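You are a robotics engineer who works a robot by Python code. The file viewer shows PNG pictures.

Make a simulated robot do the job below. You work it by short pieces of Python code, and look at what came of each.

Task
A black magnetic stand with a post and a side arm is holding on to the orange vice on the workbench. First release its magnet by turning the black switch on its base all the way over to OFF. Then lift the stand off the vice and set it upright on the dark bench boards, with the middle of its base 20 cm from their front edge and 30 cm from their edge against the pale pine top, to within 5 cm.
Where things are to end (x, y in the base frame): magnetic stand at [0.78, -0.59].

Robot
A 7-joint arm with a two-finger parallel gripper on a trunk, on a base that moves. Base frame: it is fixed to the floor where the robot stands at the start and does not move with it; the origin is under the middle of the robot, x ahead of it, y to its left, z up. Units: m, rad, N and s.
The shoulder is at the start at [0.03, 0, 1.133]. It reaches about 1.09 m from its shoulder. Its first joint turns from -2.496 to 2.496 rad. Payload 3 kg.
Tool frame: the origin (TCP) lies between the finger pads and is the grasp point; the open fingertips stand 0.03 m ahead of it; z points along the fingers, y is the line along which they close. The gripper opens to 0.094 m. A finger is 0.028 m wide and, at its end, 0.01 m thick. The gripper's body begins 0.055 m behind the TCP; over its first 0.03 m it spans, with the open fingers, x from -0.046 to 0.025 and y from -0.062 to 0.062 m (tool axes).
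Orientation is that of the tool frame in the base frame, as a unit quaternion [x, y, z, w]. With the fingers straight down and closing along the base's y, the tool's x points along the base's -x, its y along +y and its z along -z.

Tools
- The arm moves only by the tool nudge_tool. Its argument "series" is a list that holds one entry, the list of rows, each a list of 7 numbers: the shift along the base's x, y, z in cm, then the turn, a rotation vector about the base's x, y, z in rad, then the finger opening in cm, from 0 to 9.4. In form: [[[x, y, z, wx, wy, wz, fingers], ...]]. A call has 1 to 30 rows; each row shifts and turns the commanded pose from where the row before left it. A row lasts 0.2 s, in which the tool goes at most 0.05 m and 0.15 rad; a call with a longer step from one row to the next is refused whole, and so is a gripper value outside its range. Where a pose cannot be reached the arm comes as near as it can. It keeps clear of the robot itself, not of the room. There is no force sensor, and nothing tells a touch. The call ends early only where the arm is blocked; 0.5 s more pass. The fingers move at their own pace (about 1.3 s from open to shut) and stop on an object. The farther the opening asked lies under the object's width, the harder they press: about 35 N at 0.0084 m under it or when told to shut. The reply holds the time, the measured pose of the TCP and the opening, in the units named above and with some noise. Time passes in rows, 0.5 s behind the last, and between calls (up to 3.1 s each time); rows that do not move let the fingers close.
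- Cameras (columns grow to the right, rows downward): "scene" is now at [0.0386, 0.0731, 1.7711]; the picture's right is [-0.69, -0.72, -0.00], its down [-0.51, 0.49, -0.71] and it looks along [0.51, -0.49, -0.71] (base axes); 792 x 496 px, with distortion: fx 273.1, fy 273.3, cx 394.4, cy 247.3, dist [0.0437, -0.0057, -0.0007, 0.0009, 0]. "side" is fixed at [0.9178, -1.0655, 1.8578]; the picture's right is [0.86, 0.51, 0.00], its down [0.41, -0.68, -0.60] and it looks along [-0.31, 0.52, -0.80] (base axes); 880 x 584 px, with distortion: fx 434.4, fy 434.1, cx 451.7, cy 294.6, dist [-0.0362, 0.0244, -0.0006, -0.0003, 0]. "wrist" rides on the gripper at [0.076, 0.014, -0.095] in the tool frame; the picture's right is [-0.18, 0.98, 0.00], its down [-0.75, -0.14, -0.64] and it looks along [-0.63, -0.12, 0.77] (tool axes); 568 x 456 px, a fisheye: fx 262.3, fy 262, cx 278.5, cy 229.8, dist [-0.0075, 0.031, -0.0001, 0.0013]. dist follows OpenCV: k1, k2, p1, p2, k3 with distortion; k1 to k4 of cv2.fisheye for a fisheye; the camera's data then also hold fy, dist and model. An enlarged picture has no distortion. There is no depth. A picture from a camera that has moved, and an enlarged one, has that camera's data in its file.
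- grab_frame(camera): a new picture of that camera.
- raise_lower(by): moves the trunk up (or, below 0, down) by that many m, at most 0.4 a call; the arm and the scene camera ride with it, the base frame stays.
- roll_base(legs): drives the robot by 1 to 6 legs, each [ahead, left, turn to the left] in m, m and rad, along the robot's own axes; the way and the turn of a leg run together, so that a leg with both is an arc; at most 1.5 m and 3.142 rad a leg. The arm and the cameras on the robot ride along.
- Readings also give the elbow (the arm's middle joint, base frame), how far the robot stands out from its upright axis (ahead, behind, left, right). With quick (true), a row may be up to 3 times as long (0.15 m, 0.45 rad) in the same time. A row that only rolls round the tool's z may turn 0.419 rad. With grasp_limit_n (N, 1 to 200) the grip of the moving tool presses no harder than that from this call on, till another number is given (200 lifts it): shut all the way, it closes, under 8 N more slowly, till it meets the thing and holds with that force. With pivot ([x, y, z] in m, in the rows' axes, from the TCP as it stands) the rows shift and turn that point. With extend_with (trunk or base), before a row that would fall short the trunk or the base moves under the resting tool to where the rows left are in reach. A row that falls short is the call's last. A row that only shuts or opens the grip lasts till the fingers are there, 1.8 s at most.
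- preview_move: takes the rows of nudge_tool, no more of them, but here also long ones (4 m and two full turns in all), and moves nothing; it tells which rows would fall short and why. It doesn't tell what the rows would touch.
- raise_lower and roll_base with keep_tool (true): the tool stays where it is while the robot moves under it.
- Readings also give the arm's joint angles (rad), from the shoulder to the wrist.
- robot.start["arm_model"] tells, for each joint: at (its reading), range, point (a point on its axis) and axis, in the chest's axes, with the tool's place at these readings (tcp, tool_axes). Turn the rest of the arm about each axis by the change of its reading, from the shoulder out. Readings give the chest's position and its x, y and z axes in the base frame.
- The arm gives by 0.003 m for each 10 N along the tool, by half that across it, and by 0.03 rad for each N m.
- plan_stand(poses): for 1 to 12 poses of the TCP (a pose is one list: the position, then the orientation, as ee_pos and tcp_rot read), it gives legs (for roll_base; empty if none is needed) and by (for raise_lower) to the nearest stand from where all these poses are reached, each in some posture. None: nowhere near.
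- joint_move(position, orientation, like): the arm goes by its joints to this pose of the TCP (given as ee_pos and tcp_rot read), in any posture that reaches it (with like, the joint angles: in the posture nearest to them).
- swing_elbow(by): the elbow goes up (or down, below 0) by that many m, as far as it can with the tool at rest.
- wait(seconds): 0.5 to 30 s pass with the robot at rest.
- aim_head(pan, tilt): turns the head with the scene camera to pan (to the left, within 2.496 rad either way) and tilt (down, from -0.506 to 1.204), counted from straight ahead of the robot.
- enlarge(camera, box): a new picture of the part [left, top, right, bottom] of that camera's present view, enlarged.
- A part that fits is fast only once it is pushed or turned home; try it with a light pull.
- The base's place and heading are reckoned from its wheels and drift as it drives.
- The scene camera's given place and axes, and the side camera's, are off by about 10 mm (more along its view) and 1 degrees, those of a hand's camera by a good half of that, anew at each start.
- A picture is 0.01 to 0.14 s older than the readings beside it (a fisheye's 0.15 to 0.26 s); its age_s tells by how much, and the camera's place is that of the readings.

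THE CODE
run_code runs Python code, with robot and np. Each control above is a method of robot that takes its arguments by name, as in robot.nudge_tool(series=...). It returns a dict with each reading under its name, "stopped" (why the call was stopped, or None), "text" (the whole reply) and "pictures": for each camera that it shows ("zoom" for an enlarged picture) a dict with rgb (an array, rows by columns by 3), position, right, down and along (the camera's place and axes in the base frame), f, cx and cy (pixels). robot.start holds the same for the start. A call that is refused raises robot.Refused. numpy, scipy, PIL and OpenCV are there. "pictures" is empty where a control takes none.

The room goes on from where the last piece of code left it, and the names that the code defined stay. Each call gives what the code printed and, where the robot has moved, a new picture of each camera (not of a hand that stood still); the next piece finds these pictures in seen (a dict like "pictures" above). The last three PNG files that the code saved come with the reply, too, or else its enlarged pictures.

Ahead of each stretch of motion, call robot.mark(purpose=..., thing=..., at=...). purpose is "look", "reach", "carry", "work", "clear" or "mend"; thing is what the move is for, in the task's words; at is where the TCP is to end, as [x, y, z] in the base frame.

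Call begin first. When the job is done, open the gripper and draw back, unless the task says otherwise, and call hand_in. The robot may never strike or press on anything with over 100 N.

Request:
begin()

```text
The code runs in /workdir/runs/start0.
t: 0.0
ee_pos: [0.2795, -0.413, 1.3239]
tcp_rot: [0.0, 1.0, 0.001, -0.001]
gripper_width: 0.0937
joint angles: [0.869, 0.115, 0.127, 0.34, -0.241, 0.475, -0.922]
elbow: [0.1513, -0.2387, 1.6379]
trunk travel left (down, up): [-0.225, 0.165]
robot x, y, heading: [-0.0006, -0.0031, 0.004]
stands out: [0.347, 0.265, 0.235, 0.482]
chest position: [0.0013, -0.0023, 1.2173]
chest axes: [[1.0, 0.0, -0.0011], [0.0, 1.0, 0.0018], [0.0011, -0.0018, 1.0]]
head pan, tilt: [-0.763, 0.784]
at 0 s; pictures: scene, wrist, side
```

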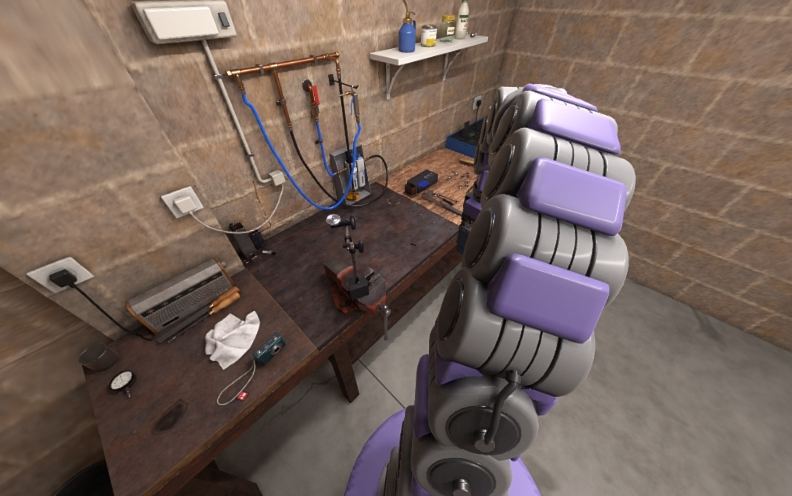

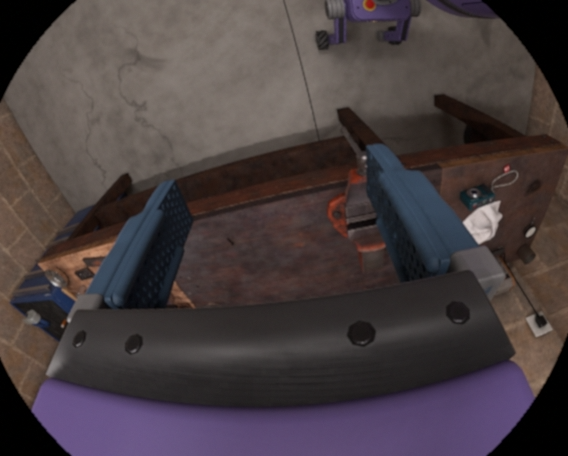

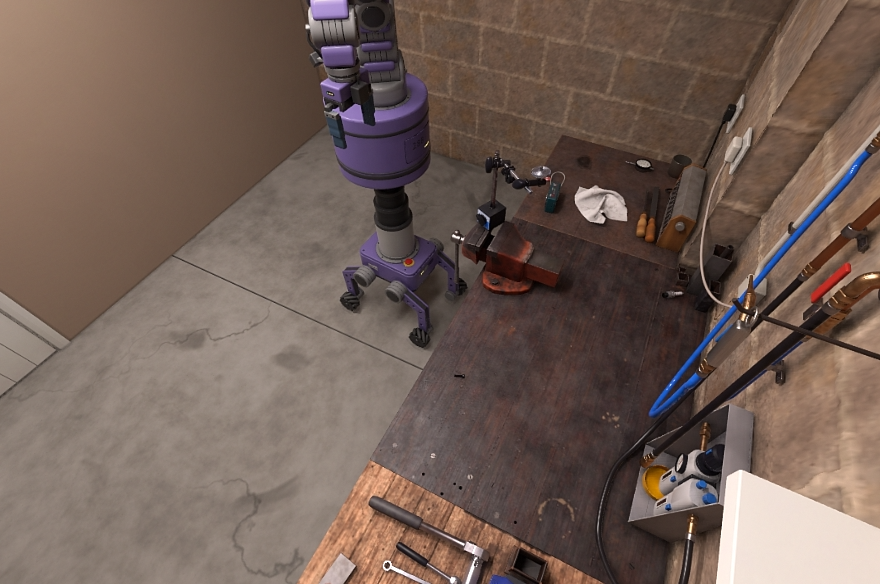

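```python
import pickle
print(robot.start.keys())
print(robot.start['text'])
print(robot.start['arm_model'])
for k,p in robot.start['pictures'].items():
    print(k,{a:b for a,b in p.items() if a!='rgb'})
z1=robot.enlarge(camera='side',box=[440,130,580,300])
z2=robot.enlarge(camera='scene',box=[305,200,415,330])
print(z1['text'])
from PIL import Image
Image.fromarray(z1['pictures']['zoom']['rgb']).save('z1.png')
Image.fromarray(z2['pictures']['zoom']['rgb']).save('z2.png')
for z in (z1,z2): print({a:b for a,b in z['pictures']['zoom'].items() if a!='rgb'},z['pictures']['zoom']['rgb'].shape)
```

```text
dict_keys(['stopped', 'text', 't', 'ee_pos', 'tcp_rot', 'gripper_width', 'joint angles', 'elbow', 'trunk travel left (down, up)', 'robot x, y, heading', 'stands out', 'chest position', 'chest axes', 'head pan, tilt', 'pictures', 'arm_model'])
t: 0.0
ee_pos: [0.2795, -0.413, 1.3239]
tcp_rot: [0.0, 1.0, 0.001, -0.001]
gripper_width: 0.0937
joint angles: [0.869, 0.115, 0.127, 0.34, -0.241, 0.475, -0.922]
elbow: [0.1513, -0.2387, 1.6379]
trunk travel left (down, up): [-0.225, 0.165]
robot x, y, heading: [-0.0006, -0.0031, 0.004]
stands out: [0.347, 0.265, 0.235, 0.482]
chest position: [0.0013, -0.0023, 1.2173]
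chest axes: [[1.0, 0.0, -0.0011], [0.0, 1.0, 0.0018], [0.0011, -0.0018, 1.0]]
head pan, tilt: [-0.763, 0.784]
{'at': [0.86865, 0.11572, 0.12671, 0.34034, -0.24086, 0.47525, -0.92118], 'range': [[-2.46091, 2.46091], [-0.41888, 0.64577], [-0.62832, 0.62832], [-0.29671, 0.64577], [-2.86234, 2.86234], [-0.68068, 0.68068], [-3.00197, 3.00197]], 'point': [[0.0287, 0.0021, -0.0841], [0.0437, -0.0155, 0.135], [0.0668, -0.0561, 0.2628], [0.1466, -0.2361, 0.4223], [0.1874, -0.2899, 0.4126], [0.2764, -0.4072, 0.304], [0.2765, -0.4073, 0.244]], 'axis': [[0.0011, -0.0018, -1.0], [2.2904, 1.9376, -0.001], [1.2153, -1.4369, -0.6769], [3.1758, 2.2422, 0.942], [0.5987, -0.7883, -0.1419], [2.389, 1.8146, -0.002], [0.0012, -0.0027, -1.0]], 'slides': [False, False, False, False, False, False, False], 'tcp': [0.2767, -0.4077, 0.109], 'tool_axes': [[-1.0, 0.0, -0.0012], [0.0, 1.0, -0.0027], [0.0012, -0.0027, -1.0]]}
scene {'position': array([0.0386, 0.0731, 1.7711]), 'right': array([-6.904e-01, -7.234e-01, -5.000e-04]), 'down': array([-0.5112,  0.4883, -0.7073]), 'along': array([ 0.5119, -0.488 , -0.707 ]), 'f': 273.1, 'cx': 394.4, 'cy': 247.3, 'fy': 273.3, 'dist': array([ 0.0437, -0.0057, -0.0007,  0.0009,  0.    ]), 'model': 'radial', 'age_s': 0.017}
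wrist {'position': array([ 0.2022, -0.3975,  1.4192]), 'right': array([0.1836, 0.983 , 0.0019]), 'down': array([ 0.7551, -0.1421,  0.64  ]), 'along': array([ 0.6294, -0.116 , -0.7684]), 'f': 262.3, 'cx': 278.5, 'cy': 229.8, 'fy': 262.0, 'dist': array([-0.0075,  0.031 , -0.0001,  0.0013]), 'model': 'fisheye', 'age_s': 0.217}
side {'position': array([ 0.9178, -1.0655,  1.8578]), 'right': array([0.8583, 0.5131, 0.    ]), 'down': array([ 0.4088, -0.6839, -0.6043]), 'along': array([-0.3101,  0.5187, -0.7968]), 'f': 434.4, 'cx': 451.7, 'cy': 294.6, 'fy': 434.1, 'dist': array([-0.0362,  0.0244, -0.0006, -0.0003,  0.    ]), 'model': 'radial', 'age_s': 0.017}
3.39 times; it has an f, cx and cy of its own
{'position': array([ 0.9178, -1.0655,  1.8578]), 'right': array([0.8583, 0.5131, 0.    ]), 'down': array([ 0.4088, -0.6839, -0.6043]), 'along': array([-0.3101,  0.5187, -0.7968]), 'f': 1471.6, 'cx': 240.9, 'cy': 561.6, 'age_s': 0.017} (580, 880, 3)
{'position': array([0.0386, 0.0731, 1.7711]), 'right': array([-6.904e-01, -7.234e-01, -5.000e-04]), 'down': array([-0.5112,  0.4883, -0.7073]), 'along': array([ 0.5119, -0.488 , -0.707 ]), 'f': 1050.4, 'cx': 527.7, 'cy': 181.4, 'age_s': 0.017} (498, 792, 3)
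at 0 s; pictures: z1.png, z2.png
```

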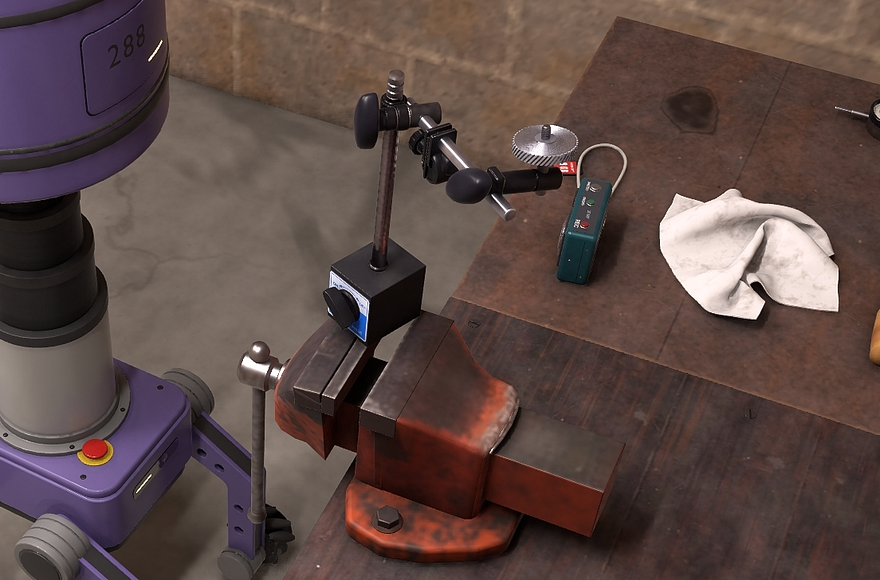

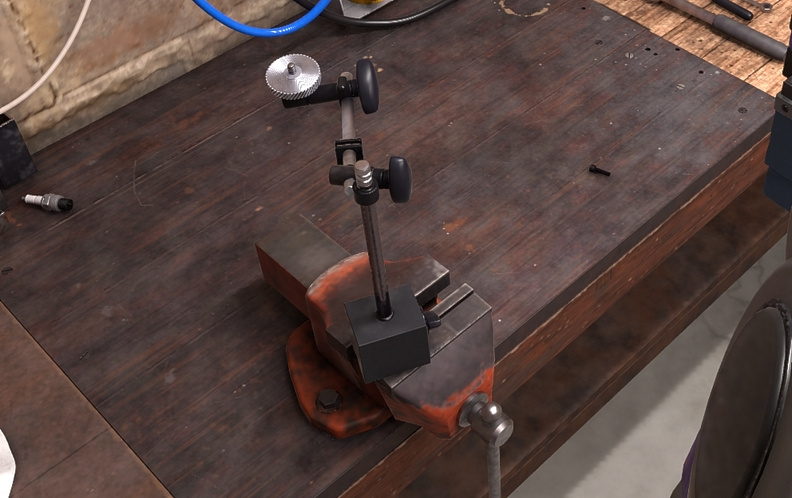

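```python
z3=robot.enlarge(camera='side',box=[465,190,520,245])
z4=robot.enlarge(camera='scene',box=[335,265,385,310])
z5=robot.enlarge(camera='side',box=[470,140,560,240])
for i,z in ((3,z3),(4,z4),(5,z5)):
    Image.fromarray(z['pictures']['zoom']['rgb']).save(f'z{i}.png')
    print(z['text'],{a:b for a,b in z['pictures']['zoom'].items() if a!='rgb'},z['pictures']['zoom']['rgb'].shape)
```

```text
10.50 times; it has an f, cx and cy of its own {'position': array([ 0.9178, -1.0655,  1.8578]), 'right': array([0.8583, 0.5131, 0.    ]), 'down': array([ 0.4088, -0.6839, -0.6043]), 'along': array([-0.3101,  0.5187, -0.7968]), 'f': 4563.1, 'cx': 10.6, 'cy': 1102.1, 'age_s': 0.017} (580, 880, 3)
11.11 times; it has an f, cx and cy of its own {'position': array([0.0386, 0.0731, 1.7711]), 'right': array([-6.904e-01, -7.234e-01, -5.000e-04]), 'down': array([-0.5112,  0.4883, -0.7073]), 'along': array([ 0.5119, -0.488 , -0.707 ]), 'f': 3033.1, 'cx': 777.3, 'cy': -196.6, 'age_s': 0.017} (498, 792, 3)
5.75 times; it has an f, cx and cy of its own {'position': array([ 0.9178, -1.0655,  1.8578]), 'right': array([0.8583, 0.5131, 0.    ]), 'down': array([ 0.4088, -0.6839, -0.6043]), 'along': array([-0.3101,  0.5187, -0.7968]), 'f': 2499.6, 'cx': 74.0, 'cy': 894.7, 'age_s': 0.017} (580, 880, 3)
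at 0 s; pictures: z3.png, z4.png, z5.png
```

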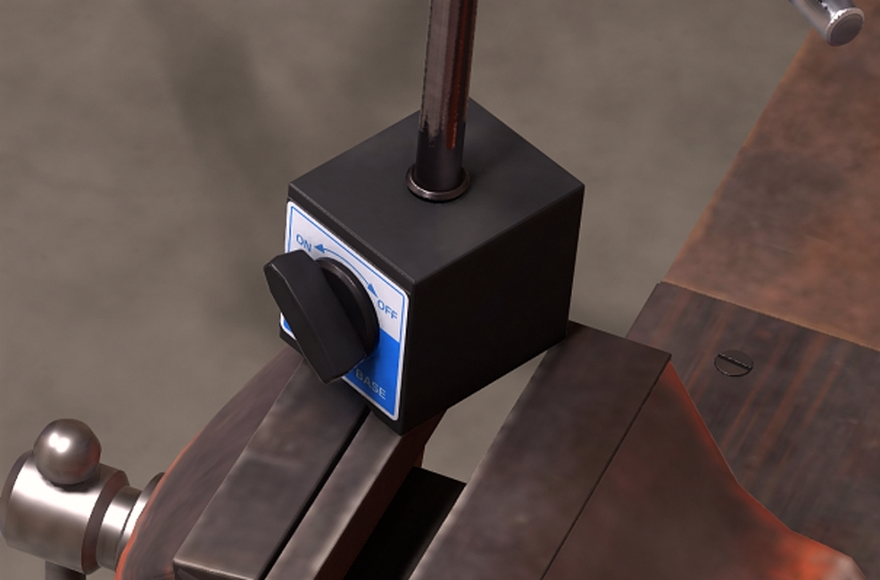

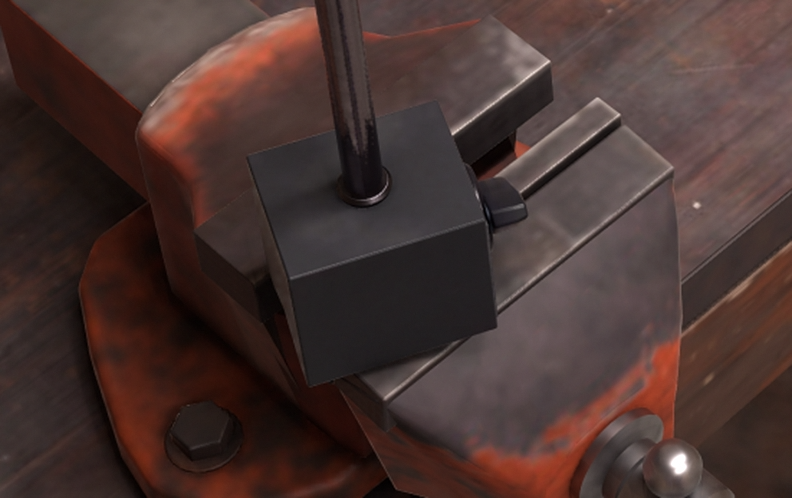

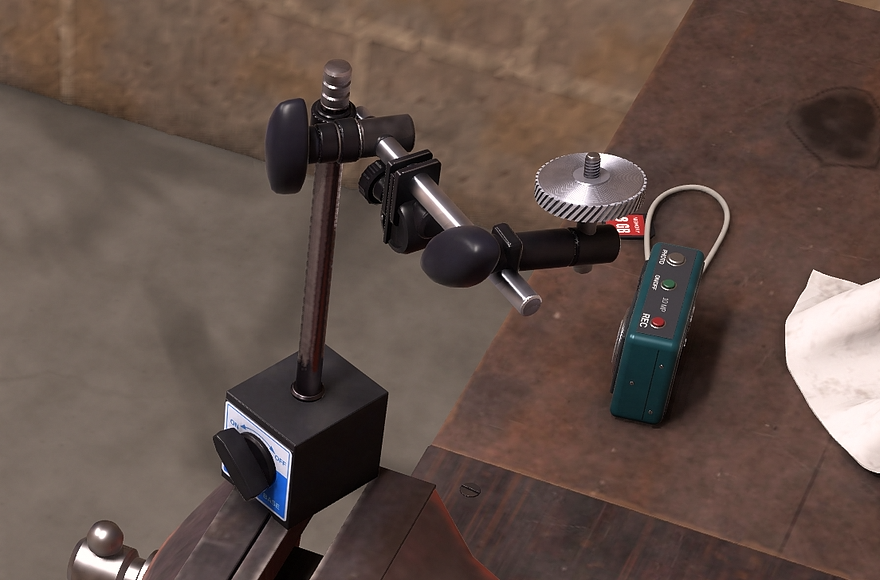

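```python
import cv2
from scipy.spatial.transform import Rotation as R
np.set_printoptions(precision=4,suppress=True)
def ray(p,u,v):
    fy=p.get('fy',p['f'])
    K=np.array([[p['f'],0,p['cx']],[0,fy,p['cy']],[0,0,1]])
    if p.get('dist') is not None and p.get('model')=='fisheye':
        x=cv2.fisheye.undistortPoints(np.array([[[u,v]]],float),K,np.array(p['dist'],float))[0,0]
    elif p.get('dist') is not None:
        x=cv2.undistortPoints(np.array([[[u,v]]],float),K,np.array(p['dist'],float))[0,0]
    else: x=np.array([(u-p['cx'])/p['f'],(v-p['cy'])/fy])
    d=x[0]*np.array(p['right'])+x[1]*np.array(p['down'])+np.array(p['along'])
    return np.array(p['position']),d/np.linalg.norm(d)
def proj(p,X):
    X=np.atleast_2d(X)-np.array(p['position'])
    c=np.stack([X@p['right'],X@p['down'],X@p['along']],1)
    fy=p.get('fy',p['f'])
    K=np.array([[p['f'],0,p['cx']],[0,fy,p['cy']],[0,0,1]])
    if p.get('dist') is not None and p.get('model')=='fisheye':
        return cv2.fisheye.projectPoints(c[None],np.zeros(3),np.zeros(3),K,np.array(p['dist'],float))[0][0]
    elif p.get('dist') is not None:
        return cv2.projectPoints(c,np.zeros(3),np.zeros(3),K,np.array(p['dist'],float))[0][:,0]
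    return np.stack([p['f']*c[:,0]/c[:,2]+p['cx'],fy*c[:,1]/c[:,2]+p['cy']],1)
def tri(*obs):
    A=np.zeros((3,3));b=np.zeros(3);rs=[]
    for p,u,v in obs:
        o,d=ray(p,u,v);M=np.eye(3)-np.outer(d,d);A+=M;b+=M@o;rs.append((o,d))
    X=np.linalg.solve(A,b)
    return X,[round(float(np.linalg.norm(np.cross(X-o,d))),4) for o,d in rs]
def onz(p,u,v,z):
    o,d=ray(p,u,v);return o+d*(z-o[2])/d[2]
P1,P2,P3,P4,P5=[z['pictures']['zoom'] for z in (z1,z2,z3,z4,z5)]
S0=robot.start['pictures']
pts={'A':((289,183),(484,221)),'B':((413,284),(437,101)),'C':((585,184),(247,155)),'D':((472,98),(290,277)),'A2':((279,335),(496,327)),'post':((438,180),(363,185))}
W={}
for k,(a,b) in pts.items():
    W[k],e=tri((P3,*a),(P4,*b));print(k,W[k],e)
print('posttop',tri((P5,337,68),(P2,363,165)))
print('screwtop',tri((P5,592,157),(P2,291,64)))
print('knob2',tri((P5,461,256),(P2,368,86)))
print('knob1',tri((P5,287,146),(P2,400,179)))
print('screw on bench',tri((S0['side'],459,376),(P2,599,171)))
print('vice bolt',tri((P1,387,516),(P2,329,397)))
print('handle ball',tri((P3,68,452),(P4,673,467)))
for a,b in ('AB','BC','CD','DA'): print(a,b,np.linalg.norm(W[a]-W[b]),np.degrees(np.arctan2(*(W[b]-W[a])[1::-1])))
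z6=robot.enlarge(camera='side',box=[350,330,620,584])
z7=robot.enlarge(camera='scene',box=[350,160,480,280])
z8=robot.enlarge(camera='side',box=[300,60,400,160])
for i,z in ((6,z6),(7,z7),(8,z8)):
    Image.fromarray(z['pictures']['zoom']['rgb']).save(f'z{i}.png')
P6,P7,P8=[z['pictures']['zoom'] for z in (z6,z7,z8)]
```

```text
A [ 0.5037 -0.2411  1.0437] [0.006, 0.006]
B [ 0.5498 -0.2598  1.0441] [0.0067, 0.0067]
C [ 0.572  -0.2043  1.0457] [0.0063, 0.0063]
D [ 0.5289 -0.1867  1.043 ] [0.007, 0.007]
A2 [ 0.5037 -0.2412  0.9895] [0.006, 0.006]
post [ 0.5381 -0.2226  1.0459] [0.0061, 0.0061]
posttop (array([ 0.5381, -0.2246,  1.2247]), [0.0061, 0.0061])
screwtop (array([ 0.6613, -0.2466,  1.2391]), [0.0071, 0.0071])
knob2 (array([ 0.6284, -0.2935,  1.2089]), [0.0086, 0.0086])
knob1 (array([ 0.5294, -0.25  ,  1.1985]), [0.0062, 0.0062])
screw on bench (array([ 0.6664, -0.6322,  0.8515]), [0.0121, 0.0121])
vice bolt (array([ 0.6183, -0.2328,  0.8013]), [0.0361, 0.0361])
handle ball (array([ 0.4521, -0.2668,  0.9409]), [0.0062, 0.0062])
A B 0.049684182313986046 -22.055286955041325
B C 0.059755173069999216 68.20733985153896
C D 0.04655938397137942 157.7875023014458
D A 0.059938056797932196 -114.85618883243372
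at 0 s; pictures: z6.png, z7.png, z8.png
```

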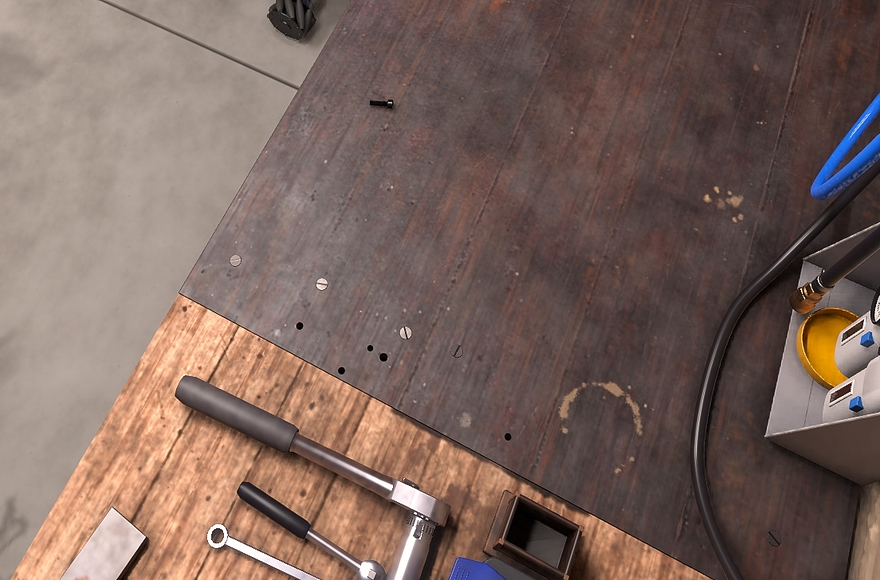

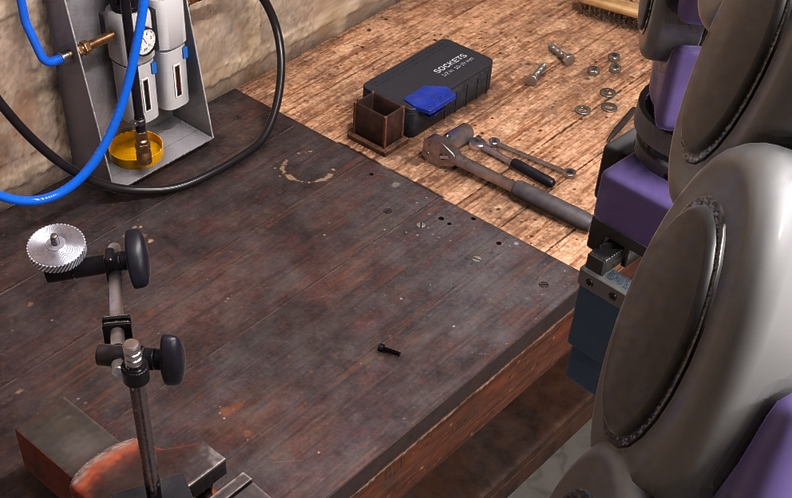

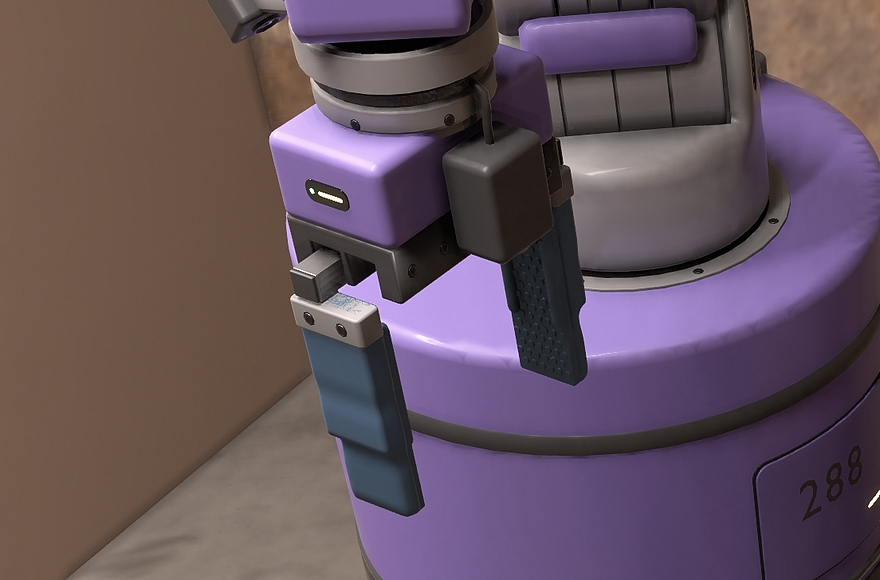

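```python
tcp=np.array(robot.start['ee_pos'])
for sy in (-0.057,-0.047,0.047,0.057):
    for sx in (-0.014,0.014):
        X=tcp+[sx,sy,-0.03]
        print(sx,sy,proj(P8,X),proj(P7,X),proj(S0['wrist'],X))
more={'fj_far_front':((P3,174,566),(P4,673,168)),
'rj_far_in':((P1,360,411),(P4,550,62)),
'rj_far_out':((P1,396,421),(P4,490,15)),
'rj_near_out':((P3,672,353),(P4,196,229)),
'ins':((P1,336,401),(P4,599,97)),
's1':((P6,235,260),(P7,544,285)),'s2':((P6,321,284),(P7,477,259)),'s3':((P6,405,332),(P7,421,224)),'h1':((P6,299,326),(P7,499,243)),'h2':((P6,507,437),(P7,372,174)),'s4':((P6,457,351),(P7,388,211)),'screw':((P6,389,104),(P7,382,347)),'h3':((P6,383,357),(P7,441,219))}
for k,o in more.items(): print(k,tri(*o))
w=robot.enlarge(camera='wrist',box=[310,130,430,290])
w2=robot.enlarge(camera='wrist',box=[150,170,300,310])
PW=w['pictures']['zoom'];PW2=w2['pictures']['zoom']
Image.fromarray(PW['rgb']).save('w.png');Image.fromarray(PW2['rgb']).save('w2.png')
z9=robot.enlarge(camera='side',box=[445,195,535,300]);P9=z9['pictures']['zoom'];Image.fromarray(P9['rgb']).save('z9.png')
```

```text
-0.014 -0.057 [[368.6668 491.3652]] [[685.6559 292.5827]] [[176.1978 192.1025]]
0.014 -0.057 [[425.1376 513.2813]] [[648.2795 271.6895]] [[193.1387 228.3217]]
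-0.014 -0.047 [[385.3248 478.4581]] [[676.673  299.9031]] [[191.1399 188.8092]]
0.014 -0.047 [[441.6407 500.1383]] [[639.2229 278.7257]] [[207.1725 226.0402]]
-0.014 0.047 [[533.5834 363.5834]] [[585.8165 373.9443]] [[357.7805 160.8538]]
0.014 0.047 [[588.449  383.2208]] [[547.757  349.7871]] [[358.5735 203.3115]]
-0.014 0.057 [[548.5211 352.0092]] [[575.4109 382.4241]] [[375.321  158.8287]]
0.014 0.057 [[603.2335 371.4465]] [[537.2975 357.9134]] [[374.4513 201.1265]]
fj_far_front (array([ 0.5175, -0.326 ,  0.982 ]), [0.0074, 0.0074])
rj_far_in (array([ 0.5776, -0.3243,  0.9863]), [0.0077, 0.0077])
rj_far_out (array([ 0.6075, -0.3217,  0.9882]), [0.0087, 0.0087])
rj_near_out (array([ 0.5993, -0.1954,  0.991 ]), [0.0069, 0.0069])
ins (array([ 0.5552, -0.3254,  0.9867]), [0.0086, 0.0086])
s1 (array([ 0.6213, -0.8595,  0.8413]), [0.0156, 0.0156])
s2 (array([ 0.7108, -0.8359,  0.844 ]), [0.0165, 0.0165])
s3 (array([ 0.8067, -0.8344,  0.8478]), [0.0175, 0.0175])
h1 (array([ 0.7132, -0.8815,  0.8427]), [0.017, 0.017])
h2 (array([ 0.9314, -0.8681,  0.8477]), [0.0198, 0.0198])
s4 (array([ 0.8579, -0.8244,  0.847 ]), [0.0186, 0.0186])
screw (array([ 0.675 , -0.6292,  0.8535]), [0.0133, 0.0133])
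h3 (array([ 0.7989, -0.8647,  0.8438]), [0.0178, 0.0178])
at 0 s; pictures: w.png, w2.png, z9.png
```

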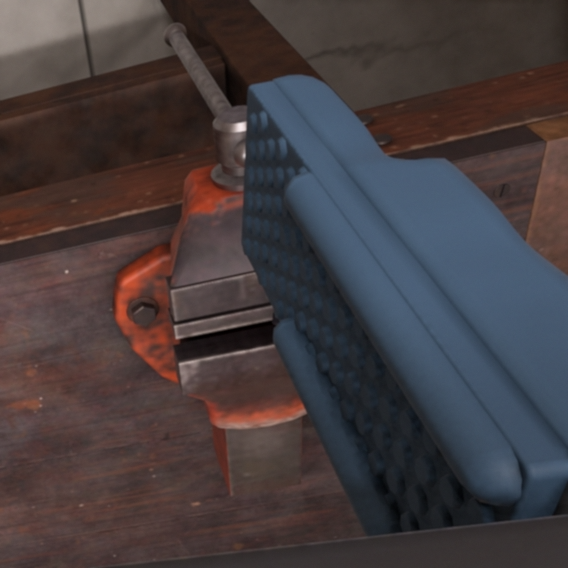

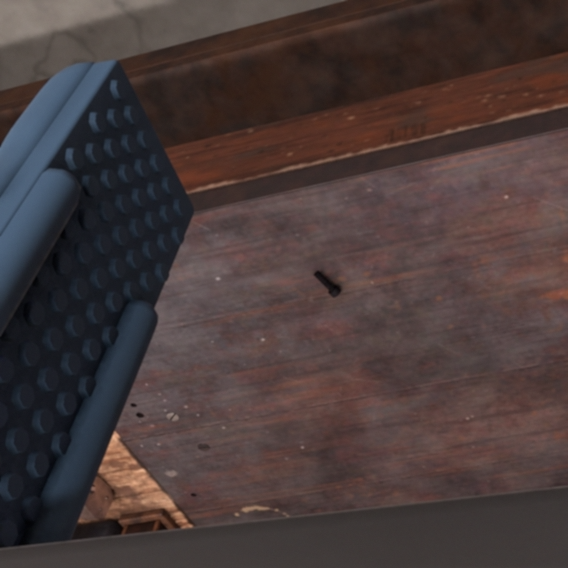

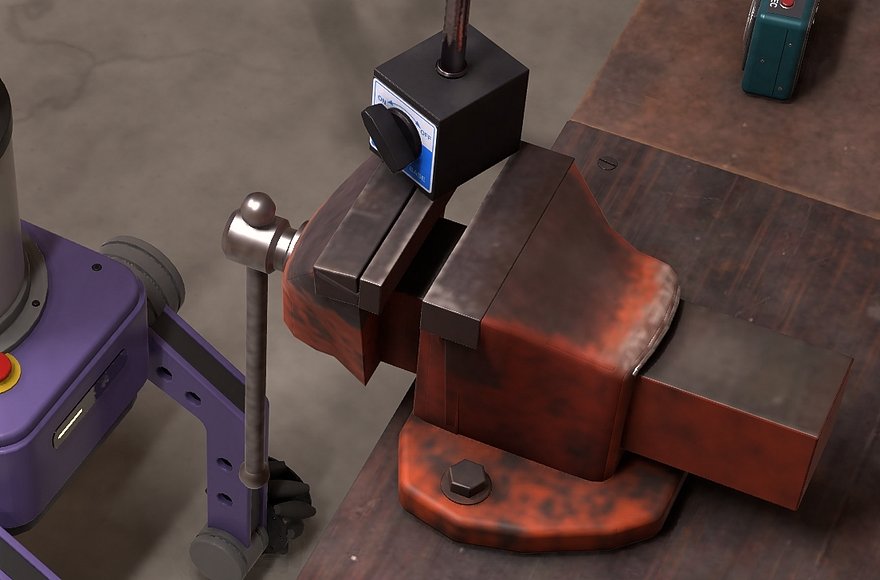

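```python
from scipy.optimize import least_squares
def pose(r): return np.array(r['ee_pos']),R.from_quat(r['tcp_rot'])
def corr(p,c):
    # c: camera-frame translation(3), rotation(3)
    M=np.stack([p['right'],p['down'],p['along']],1)
    U,_,Vt=np.linalg.svd(M);M=U@Vt
    M2=M@R.from_rotvec(c[3:]).as_matrix()
    q={k:v for k,v in p.items() if k!='rgb'}
    q['position']=np.array(p['position'])+M@c[:3];q['right'],q['down'],q['along']=M2.T
    return q
OBS=[] # (name,cam,pic,u,v,sigma_px_native)
def add(n,cam,p,u,v,s=0.5): OBS.append((n,cam,{k:v for k,v in p.items() if k!='rgb'},u,v,s))
for k,(a,b) in pts.items(): add(k,'side',P3,*a,0.3);add(k,'scene',P4,*b,0.3)
add('B2','side',P3,402,435,.3);add('C2','side',P3,567,338,.4);add('D2','scene',P4,308,386,.3)
add('posttop','side',P5,337,68);add('posttop','scene',P2,363,165)
add('screwtop','side',P5,592,157);add('screwtop','scene',P2,291,64)
add('ball','side',P3,68,452);add('ball','scene',P4,673,467)
for k in ('s1','s2','s3','h1','h2','s4','screw','h3'):
    add(k,'side',*more[k][0]);add(k,'scene',*more[k][1])
for k,a,b,c in (('fj',(314,266),(673,168),(171,289)),('rji',(422,301),(550,62),(178,363)),('rjo',(480,320),(490,15),None),('ins',(381,286),(599,97),(174,339))):
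    add(k,'side',P9,*a);add(k,'scene',P4,*b)
    if c: add(k,'wrist',PW,*c)
add('rjn','side',P3,672,353);add('rjn','scene',P4,196,229)
add('bolt','side',P9,467,473);add('bolt','wrist',PW,142,313)
add('sl1','side',P9,817,437);add('sl1','scene',P2,303,214);add('sl1','wrist',PW,232,495,1)
add('sl2','side',P9,853,358);add('sl2','scene',P2,255,243)
add('screw','wrist',PW2,334,290);add('h3','wrist',PW2,139,415);add('s3','wrist',PW2,172,416);add('s4','wrist',PW2,203,447);add('h2','wrist',PW2,194,494)
add('sx','side',P9,607,163);add('sx','wrist',PW,505,191)
KN={}
p0,R0=pose(robot.start)
def tp(x,y,z,p=p0,Rr=R0): return p+Rr.apply([x,y,z])
for n,X,o in (('f1',tp(-.014,-.057,.03),[('side',P8,410,516)]),('f2',tp(-.014,-.047,.03),[('side',P8,424,508),('wrist',PW2,194,208)]),('f3',tp(.014,-.057,.03),[('side',P8,355,497)]),
              ('f4',tp(.014,.047,.03),[('side',P8,521,367),('wrist',PW,247,85)]),('f5',tp(-.014,.047,.03),[('side',P8,575,386),('wrist',PW,243,250)]),('f6',tp(.014,-.047,.03),[('wrist',PW2,118,61)])):
    KN[n]=X
    for c,p,u,v in o: add(n,c,p,u,v,1.0 if c=='side' else 2.5)
NF={'side':434.4,'scene':273.1,'wrist':262.3}
CAMS=['side','scene','wrist']
def BA(extra=None,verbose=True,x0=None):
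    names=sorted({o[0] for o in OBS}-set(KN))
    X0=[]
    for n in names:
        ob=[(o[2],o[3],o[4]) for o in OBS if o[0]==n]
        X0.append(tri(*ob)[0] if len(ob)>1 else onz(*ob[0],0.989))
    x=np.r_[np.zeros(18),np.ravel(X0)]
    def unpack(x):
        C={c:x[6*i:6*i+6] for i,c in enumerate(CAMS)}
        X={n:x[18+3*i:21+3*i] for i,n in enumerate(names)};X.update(KN);return C,X
    def res(x,det=False):
        C,X=unpack(x);r=[];cache={}
        for n,c,p,u,v,s in OBS:
            key=(c,tuple(p['position']),p['f'],p['cx'])
            if key not in cache: cache[key]=corr(p,C[c])
            e=(proj(cache[key],X[n])[0]-[u,v])*NF[c]/p['f']
            if det and np.abs(e/s).max()>1.5: print(n,c,e)
            r+=list(e/s)
        for c in CAMS:
            k=0.55 if c=='wrist' else 1
            r+=list(C[c][:3]/(k*np.array([.006,.006,.009])))+list(C[c][3:]/(k*0.011))
        bz=np.array([X[n][2] for n in ('s1','s2','s3','h1','h2','s4','h3','sx')]);r+=list((bz-bz.mean())/0.001)
        tz=np.array([X[n][2] for n in 'ABCD']);r+=list((tz-tz.mean())/0.0005)
        jz=np.array([X[n][2] for n in ('A2','B2','C2','D2','rji','rjo','rjn','ins')]);r+=list((jz-jz.mean())/0.001)
        for n in 'ABCD': r+=list((X[n]-X[n+'2'])[:2]/0.0005)
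        r+=list((X['post']-X['posttop'])[:2]/0.001)
        if extra: r+=list(extra(C,X))
        return np.array(r)
    s=least_squares(res,x,loss='soft_l1',f_scale=2,x_scale=0.01)
    if verbose: res(s.x,True);print('cost',s.cost)
    C,X=unpack(s.x)
    cov=np.linalg.pinv(s.jac.T@s.jac);sd=np.sqrt(np.diag(cov))
    SD={n:sd[18+3*i:21+3*i] for i,n in enumerate(names)}
    return C,X,SD
C,X,SD=BA()
for c in C: print(c,C[c])
for n in SD: print(n,X[n],SD[n])
```

```text
D side [-0.5111 -0.2732]
cost 18.93109523603091
side [0.0022 0.0007 0.0018 0.0014 0.0007 0.0065]
scene [-0.0003 -0.0009  0.0044  0.0085 -0.0198 -0.0182]
wrist [ 0.0026  0.002   0.0186 -0.0029 -0.0046  0.0015]
A [ 0.5135 -0.2373  1.0474] [0.0023 0.0023 0.0028]
A2 [ 0.5135 -0.2374  0.9935] [0.0023 0.0023 0.0031]
B [ 0.5596 -0.255   1.0474] [0.0025 0.0024 0.0028]
B2 [ 0.5596 -0.2549  0.9933] [0.0025 0.0024 0.0032]
C [ 0.581  -0.1989  1.0476] [0.0027 0.0026 0.0028]
C2 [ 0.581  -0.1989  0.9932] [0.0027 0.0027 0.0032]
D [ 0.5375 -0.1822  1.0471] [0.0025 0.0026 0.0028]
D2 [ 0.5373 -0.1821  0.9926] [0.0026 0.0026 0.0032]
ball [ 0.4626 -0.2642  0.9468] [0.0025 0.0026 0.0038]
bolt [ 0.623  -0.3263  0.8873] [0.0032 0.0027 0.0043]
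fj [ 0.5274 -0.3216  0.9883] [0.0024 0.002  0.0032]
h1 [ 0.7292 -0.8727  0.8582] [0.0042 0.0041 0.0049]
h2 [ 0.9461 -0.8573  0.8581] [0.0054 0.0044 0.005 ]
h3 [ 0.814  -0.8557  0.8583] [0.0046 0.0041 0.0049]
ins [ 0.5649 -0.3212  0.9932] [0.0026 0.0021 0.0031]
post [ 0.5474 -0.2182  1.0492] [0.0024 0.0024 0.0028]
posttop [ 0.5472 -0.2185  1.2266] [0.0024 0.0025 0.0022]
rji [ 0.5871 -0.3191  0.993 ] [0.0027 0.0022 0.0031]
rjn [ 0.6084 -0.1899  0.9933] [0.0031 0.003  0.0032]
rjo [ 0.6173 -0.3162  0.9931] [0.003  0.0027 0.0032]
s1 [ 0.6383 -0.8518  0.8582] [0.0039 0.0038 0.0049]
s2 [ 0.7264 -0.8278  0.8583] [0.0041 0.0038 0.0049]
s3 [ 0.8212 -0.8252  0.8585] [0.0046 0.004  0.0048]
s4 [ 0.8725 -0.815   0.8583] [0.0049 0.004  0.0049]
screw [ 0.6884 -0.6227  0.8628] [0.0036 0.0029 0.0044]
screwtop [ 0.6699 -0.2385  1.2401] [0.0031 0.003  0.0023]
sl1 [ 0.7815 -0.2702  0.956 ] [0.0039 0.0032 0.0039]
sl2 [ 0.7781 -0.2116  0.9557] [0.004  0.0035 0.004 ]
sx [ 0.5785 -0.0455  0.8584] [0.0033 0.0045 0.0048]
at 0 s; pictures: none, as the robot has not moved
```

```python
cP3=corr(P3,C['side']);cP4=corr(P4,C['scene'])
cen=(X['A']+X['B']+X['C']+X['D'])/4
v=(X['C']-X['B'])+(X['D']-X['A']);u=(X['B']-X['A'])+(X['C']-X['D'])
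print(np.degrees(np.arctan2(v[1],v[0])),np.degrees(np.arctan2(u[1],u[0]))+90,cen)
yaw=np.radians(68.3)
n_in=np.array([np.cos(yaw),np.sin(yaw),0]);e_r=np.array([np.sin(yaw),-np.cos(yaw),0]);e_z=np.array([0,0,1.])
F0=(X['A']+X['B'])/2
def rect(p,rgb,O,off,half=0.035,N=700):
    g=np.linspace(-half,half,N);a,b=np.meshgrid(g,-g)
    Pn=O-off*n_in+a.reshape(-1,1)*e_r+b.reshape(-1,1)*e_z
    uv=proj(p,Pn).astype(np.float32).reshape(N,N,2)
    im=cv2.remap(rgb,uv[...,0],uv[...,1],cv2.INTER_CUBIC)
    im=(255*(im/255.)**0.6).astype(np.uint8)
    for k in range(-3,4):
        c=int(N/2+k*0.01/half*N/2)
        im[c,::6]=(0,255,0);im[::6,c]=(0,255,0)
    return im
O=F0-[0,0,0.027]
Image.fromarray(np.hstack([rect(cP3,P3['rgb'],O,0),rect(cP3,P3['rgb'],O,0.015)])).save('r.png')
def crop(p,box,s,name,g=0.6):
    im=p['rgb'][box[1]:box[3],box[0]:box[2]];im=(255*(im/255.)**g).astype(np.uint8)
    Image.fromarray(im).resize((im.shape[1]*s,im.shape[0]*s),Image.BICUBIC).save(name)
crop(P3,(240,180,440,440),4,'c1.png');crop(P4,(420,130,570,280),5,'c2.png')
```

```text
67.753849428767 69.05005749490836 [ 0.5479 -0.2183  1.0474]
at 0 s; pictures: r.png, c1.png, c2.png
```

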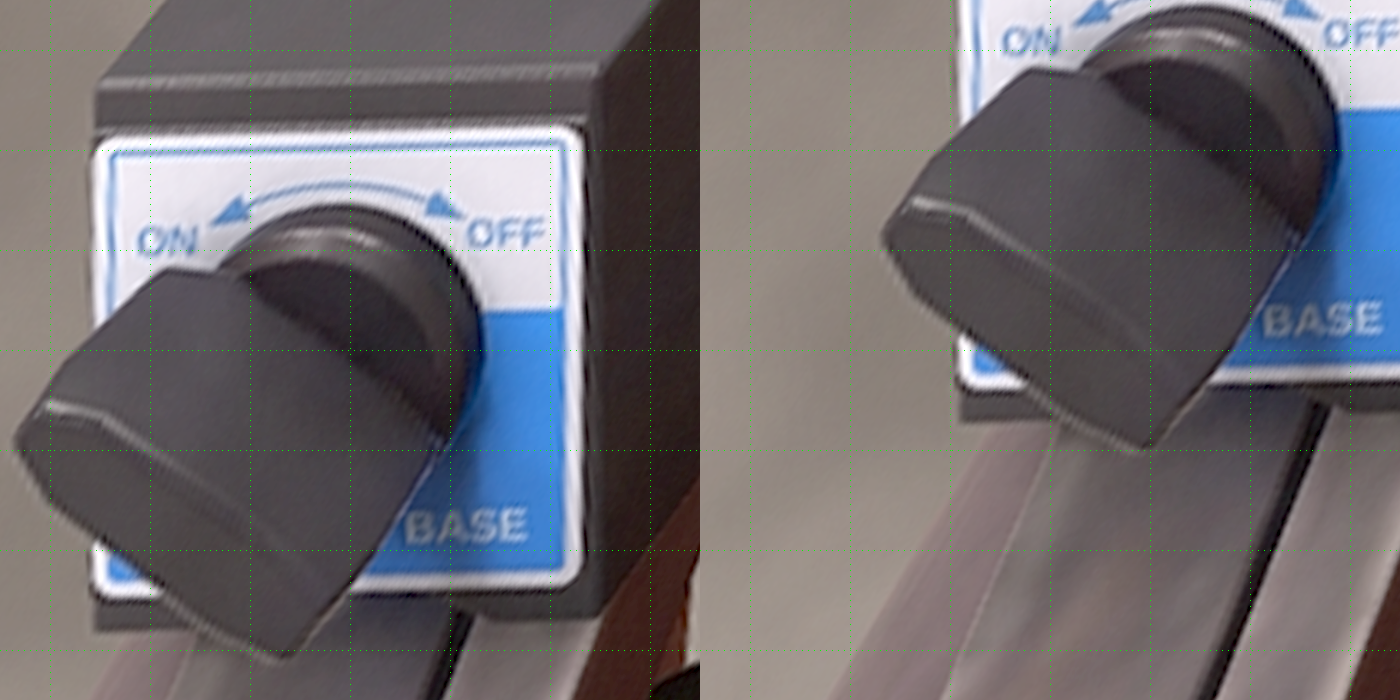

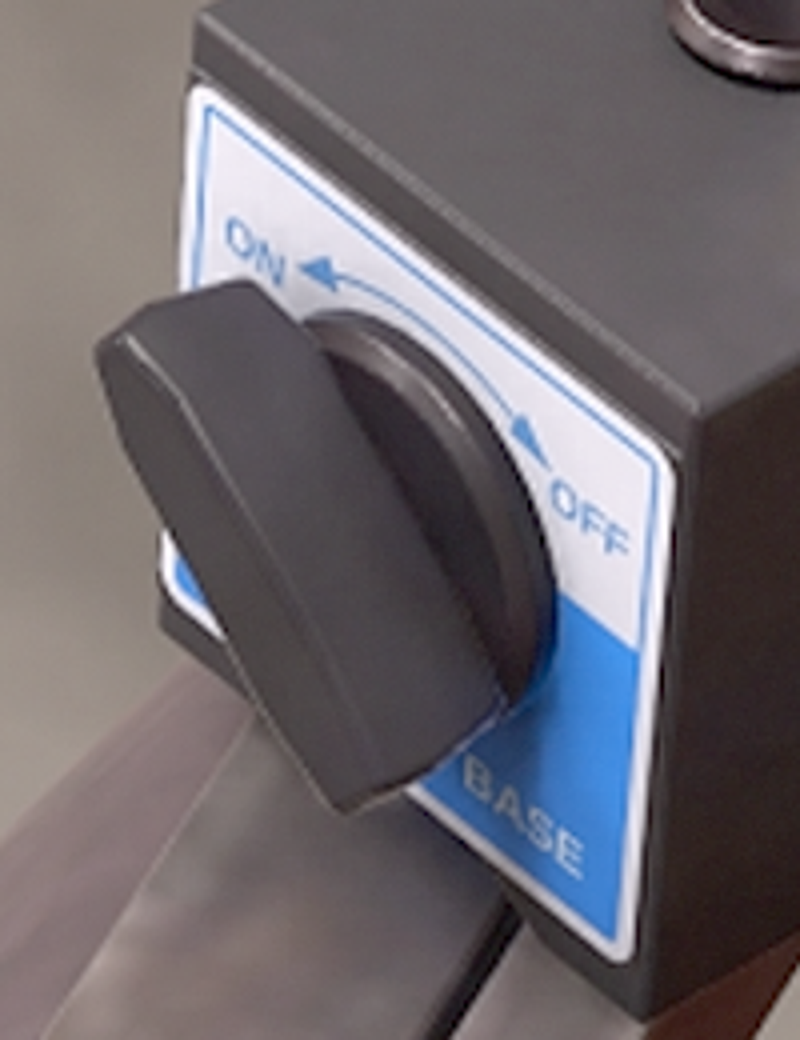

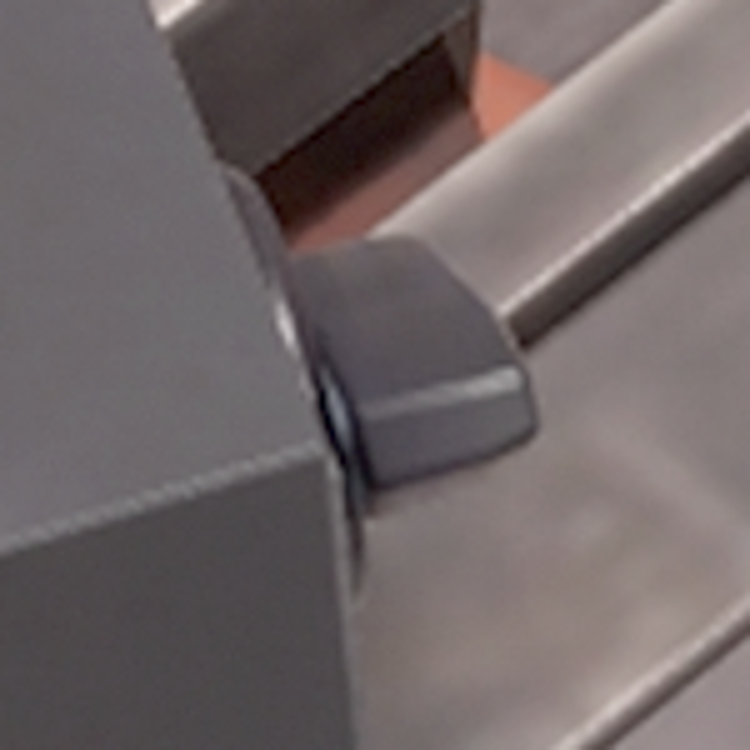

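```python
zf=robot.enlarge(camera='side',box=[315,100,385,152]);PF=zf['pictures']['zoom']
Image.fromarray((255*(PF['rgb']/255.)**0.7).astype(np.uint8)).save('zf.png')
cPF=corr(PF,C['side'])
def onplane(p,u,v,O,n):
    o,d=ray(p,u,v);return o+d*((O-o)@n)/(d@n)
for nm,(a,b) in {'tip':((264,268),(537,411))}.items():
    pass
t1=tri((cP3,240+120/4,180+338/4),(cP4,420+515/5,130+378/5));print(t1,[(t1[0]-O)@e for e in (e_r,e_z,-n_in)])
def Rtool(ang,tilt=0):
    # ang: pointer angle (deg, clockwise from up as seen from the front)
    a=np.radians(ang);x=np.cos(a)*e_z+np.sin(a)*e_r;z=n_in;t=np.radians(tilt)
    z2=np.cos(t)*z-np.sin(t)*x;x2=np.cos(t)*x+np.sin(t)*z
    return R.from_matrix(np.stack([x2,np.cross(z2,x2),z2],1))
def ktcp(ang,tilt,d,O=O):
    Rt=Rtool(ang,tilt);return O-d*n_in-0.03*Rt.apply([0,0,1]),Rt
poses=[]
for a,d in ((-50,0.08),(-50,0.006),(0,0.006),(55,0.006),(55,0.06)):
    p,Rt=ktcp(a,10,d);poses.append(list(p)+list(Rt.as_quat()))
Rh=Rtool(0,0)
poses.append([cen[0],cen[1],1.10]+list(Rh.as_quat()))
poses.append([cen[0],cen[1],1.15]+list(Rh.as_quat()))
print(robot.plan_stand(poses=[[float(v) for v in q] for q in poses])['text'])
def rowto(p1,R1,p2,R2,g): return [float(v) for v in np.r_[(p2-p1)*100,(R2*R1.inv()).as_rotvec(),g]]
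rows=[];pp,Rp=p0,R0
for q in poses:
    p,Rq=np.array(q[:3]),R.from_quat(q[3:]);rows.append(rowto(pp,Rp,p,Rq,3));pp,Rp=p,Rq
print(np.array(rows))
print(robot.preview_move(series=[rows])['text'])
```

```text
(array([ 0.5181, -0.255 ,  1.0352]), [0.0003, 0.0003]) [np.float64(-0.013798818569081557), np.float64(0.014781120691705008), np.float64(0.014981962204305256)]
legs: [[0.0, -0.075, 0.0]]
by: 0.0
[[ 21.2799   6.656  -30.0134   1.527    0.1357  -0.9737   3.    ]
 [  2.7361   6.8756   0.       0.       0.       0.       3.    ]
 [  0.3708  -0.1476   0.1861   0.3227   0.8108   0.       3.    ]
 [  0.3965  -0.1578  -0.2221   0.3549   0.8919   0.       3.    ]
 [ -1.9966  -5.0173   0.       0.       0.       0.       3.    ]
 [  4.0511  11.2567   7.6595  -0.2045  -0.9491  -0.0838   3.    ]
 [  0.       0.       5.       0.       0.       0.       3.    ]]
would fall short: row 4, 5, 6 (row 4: joint 2, 6 at its end (1 is at the shoulder); short by 0.002 m and 0.14 rad; another posture of the arm reaches the last pose; with extend_with the robot looks for a place from which the rows are in reach)
at 0 s; pictures: scene, wrist, side, zf.png
```

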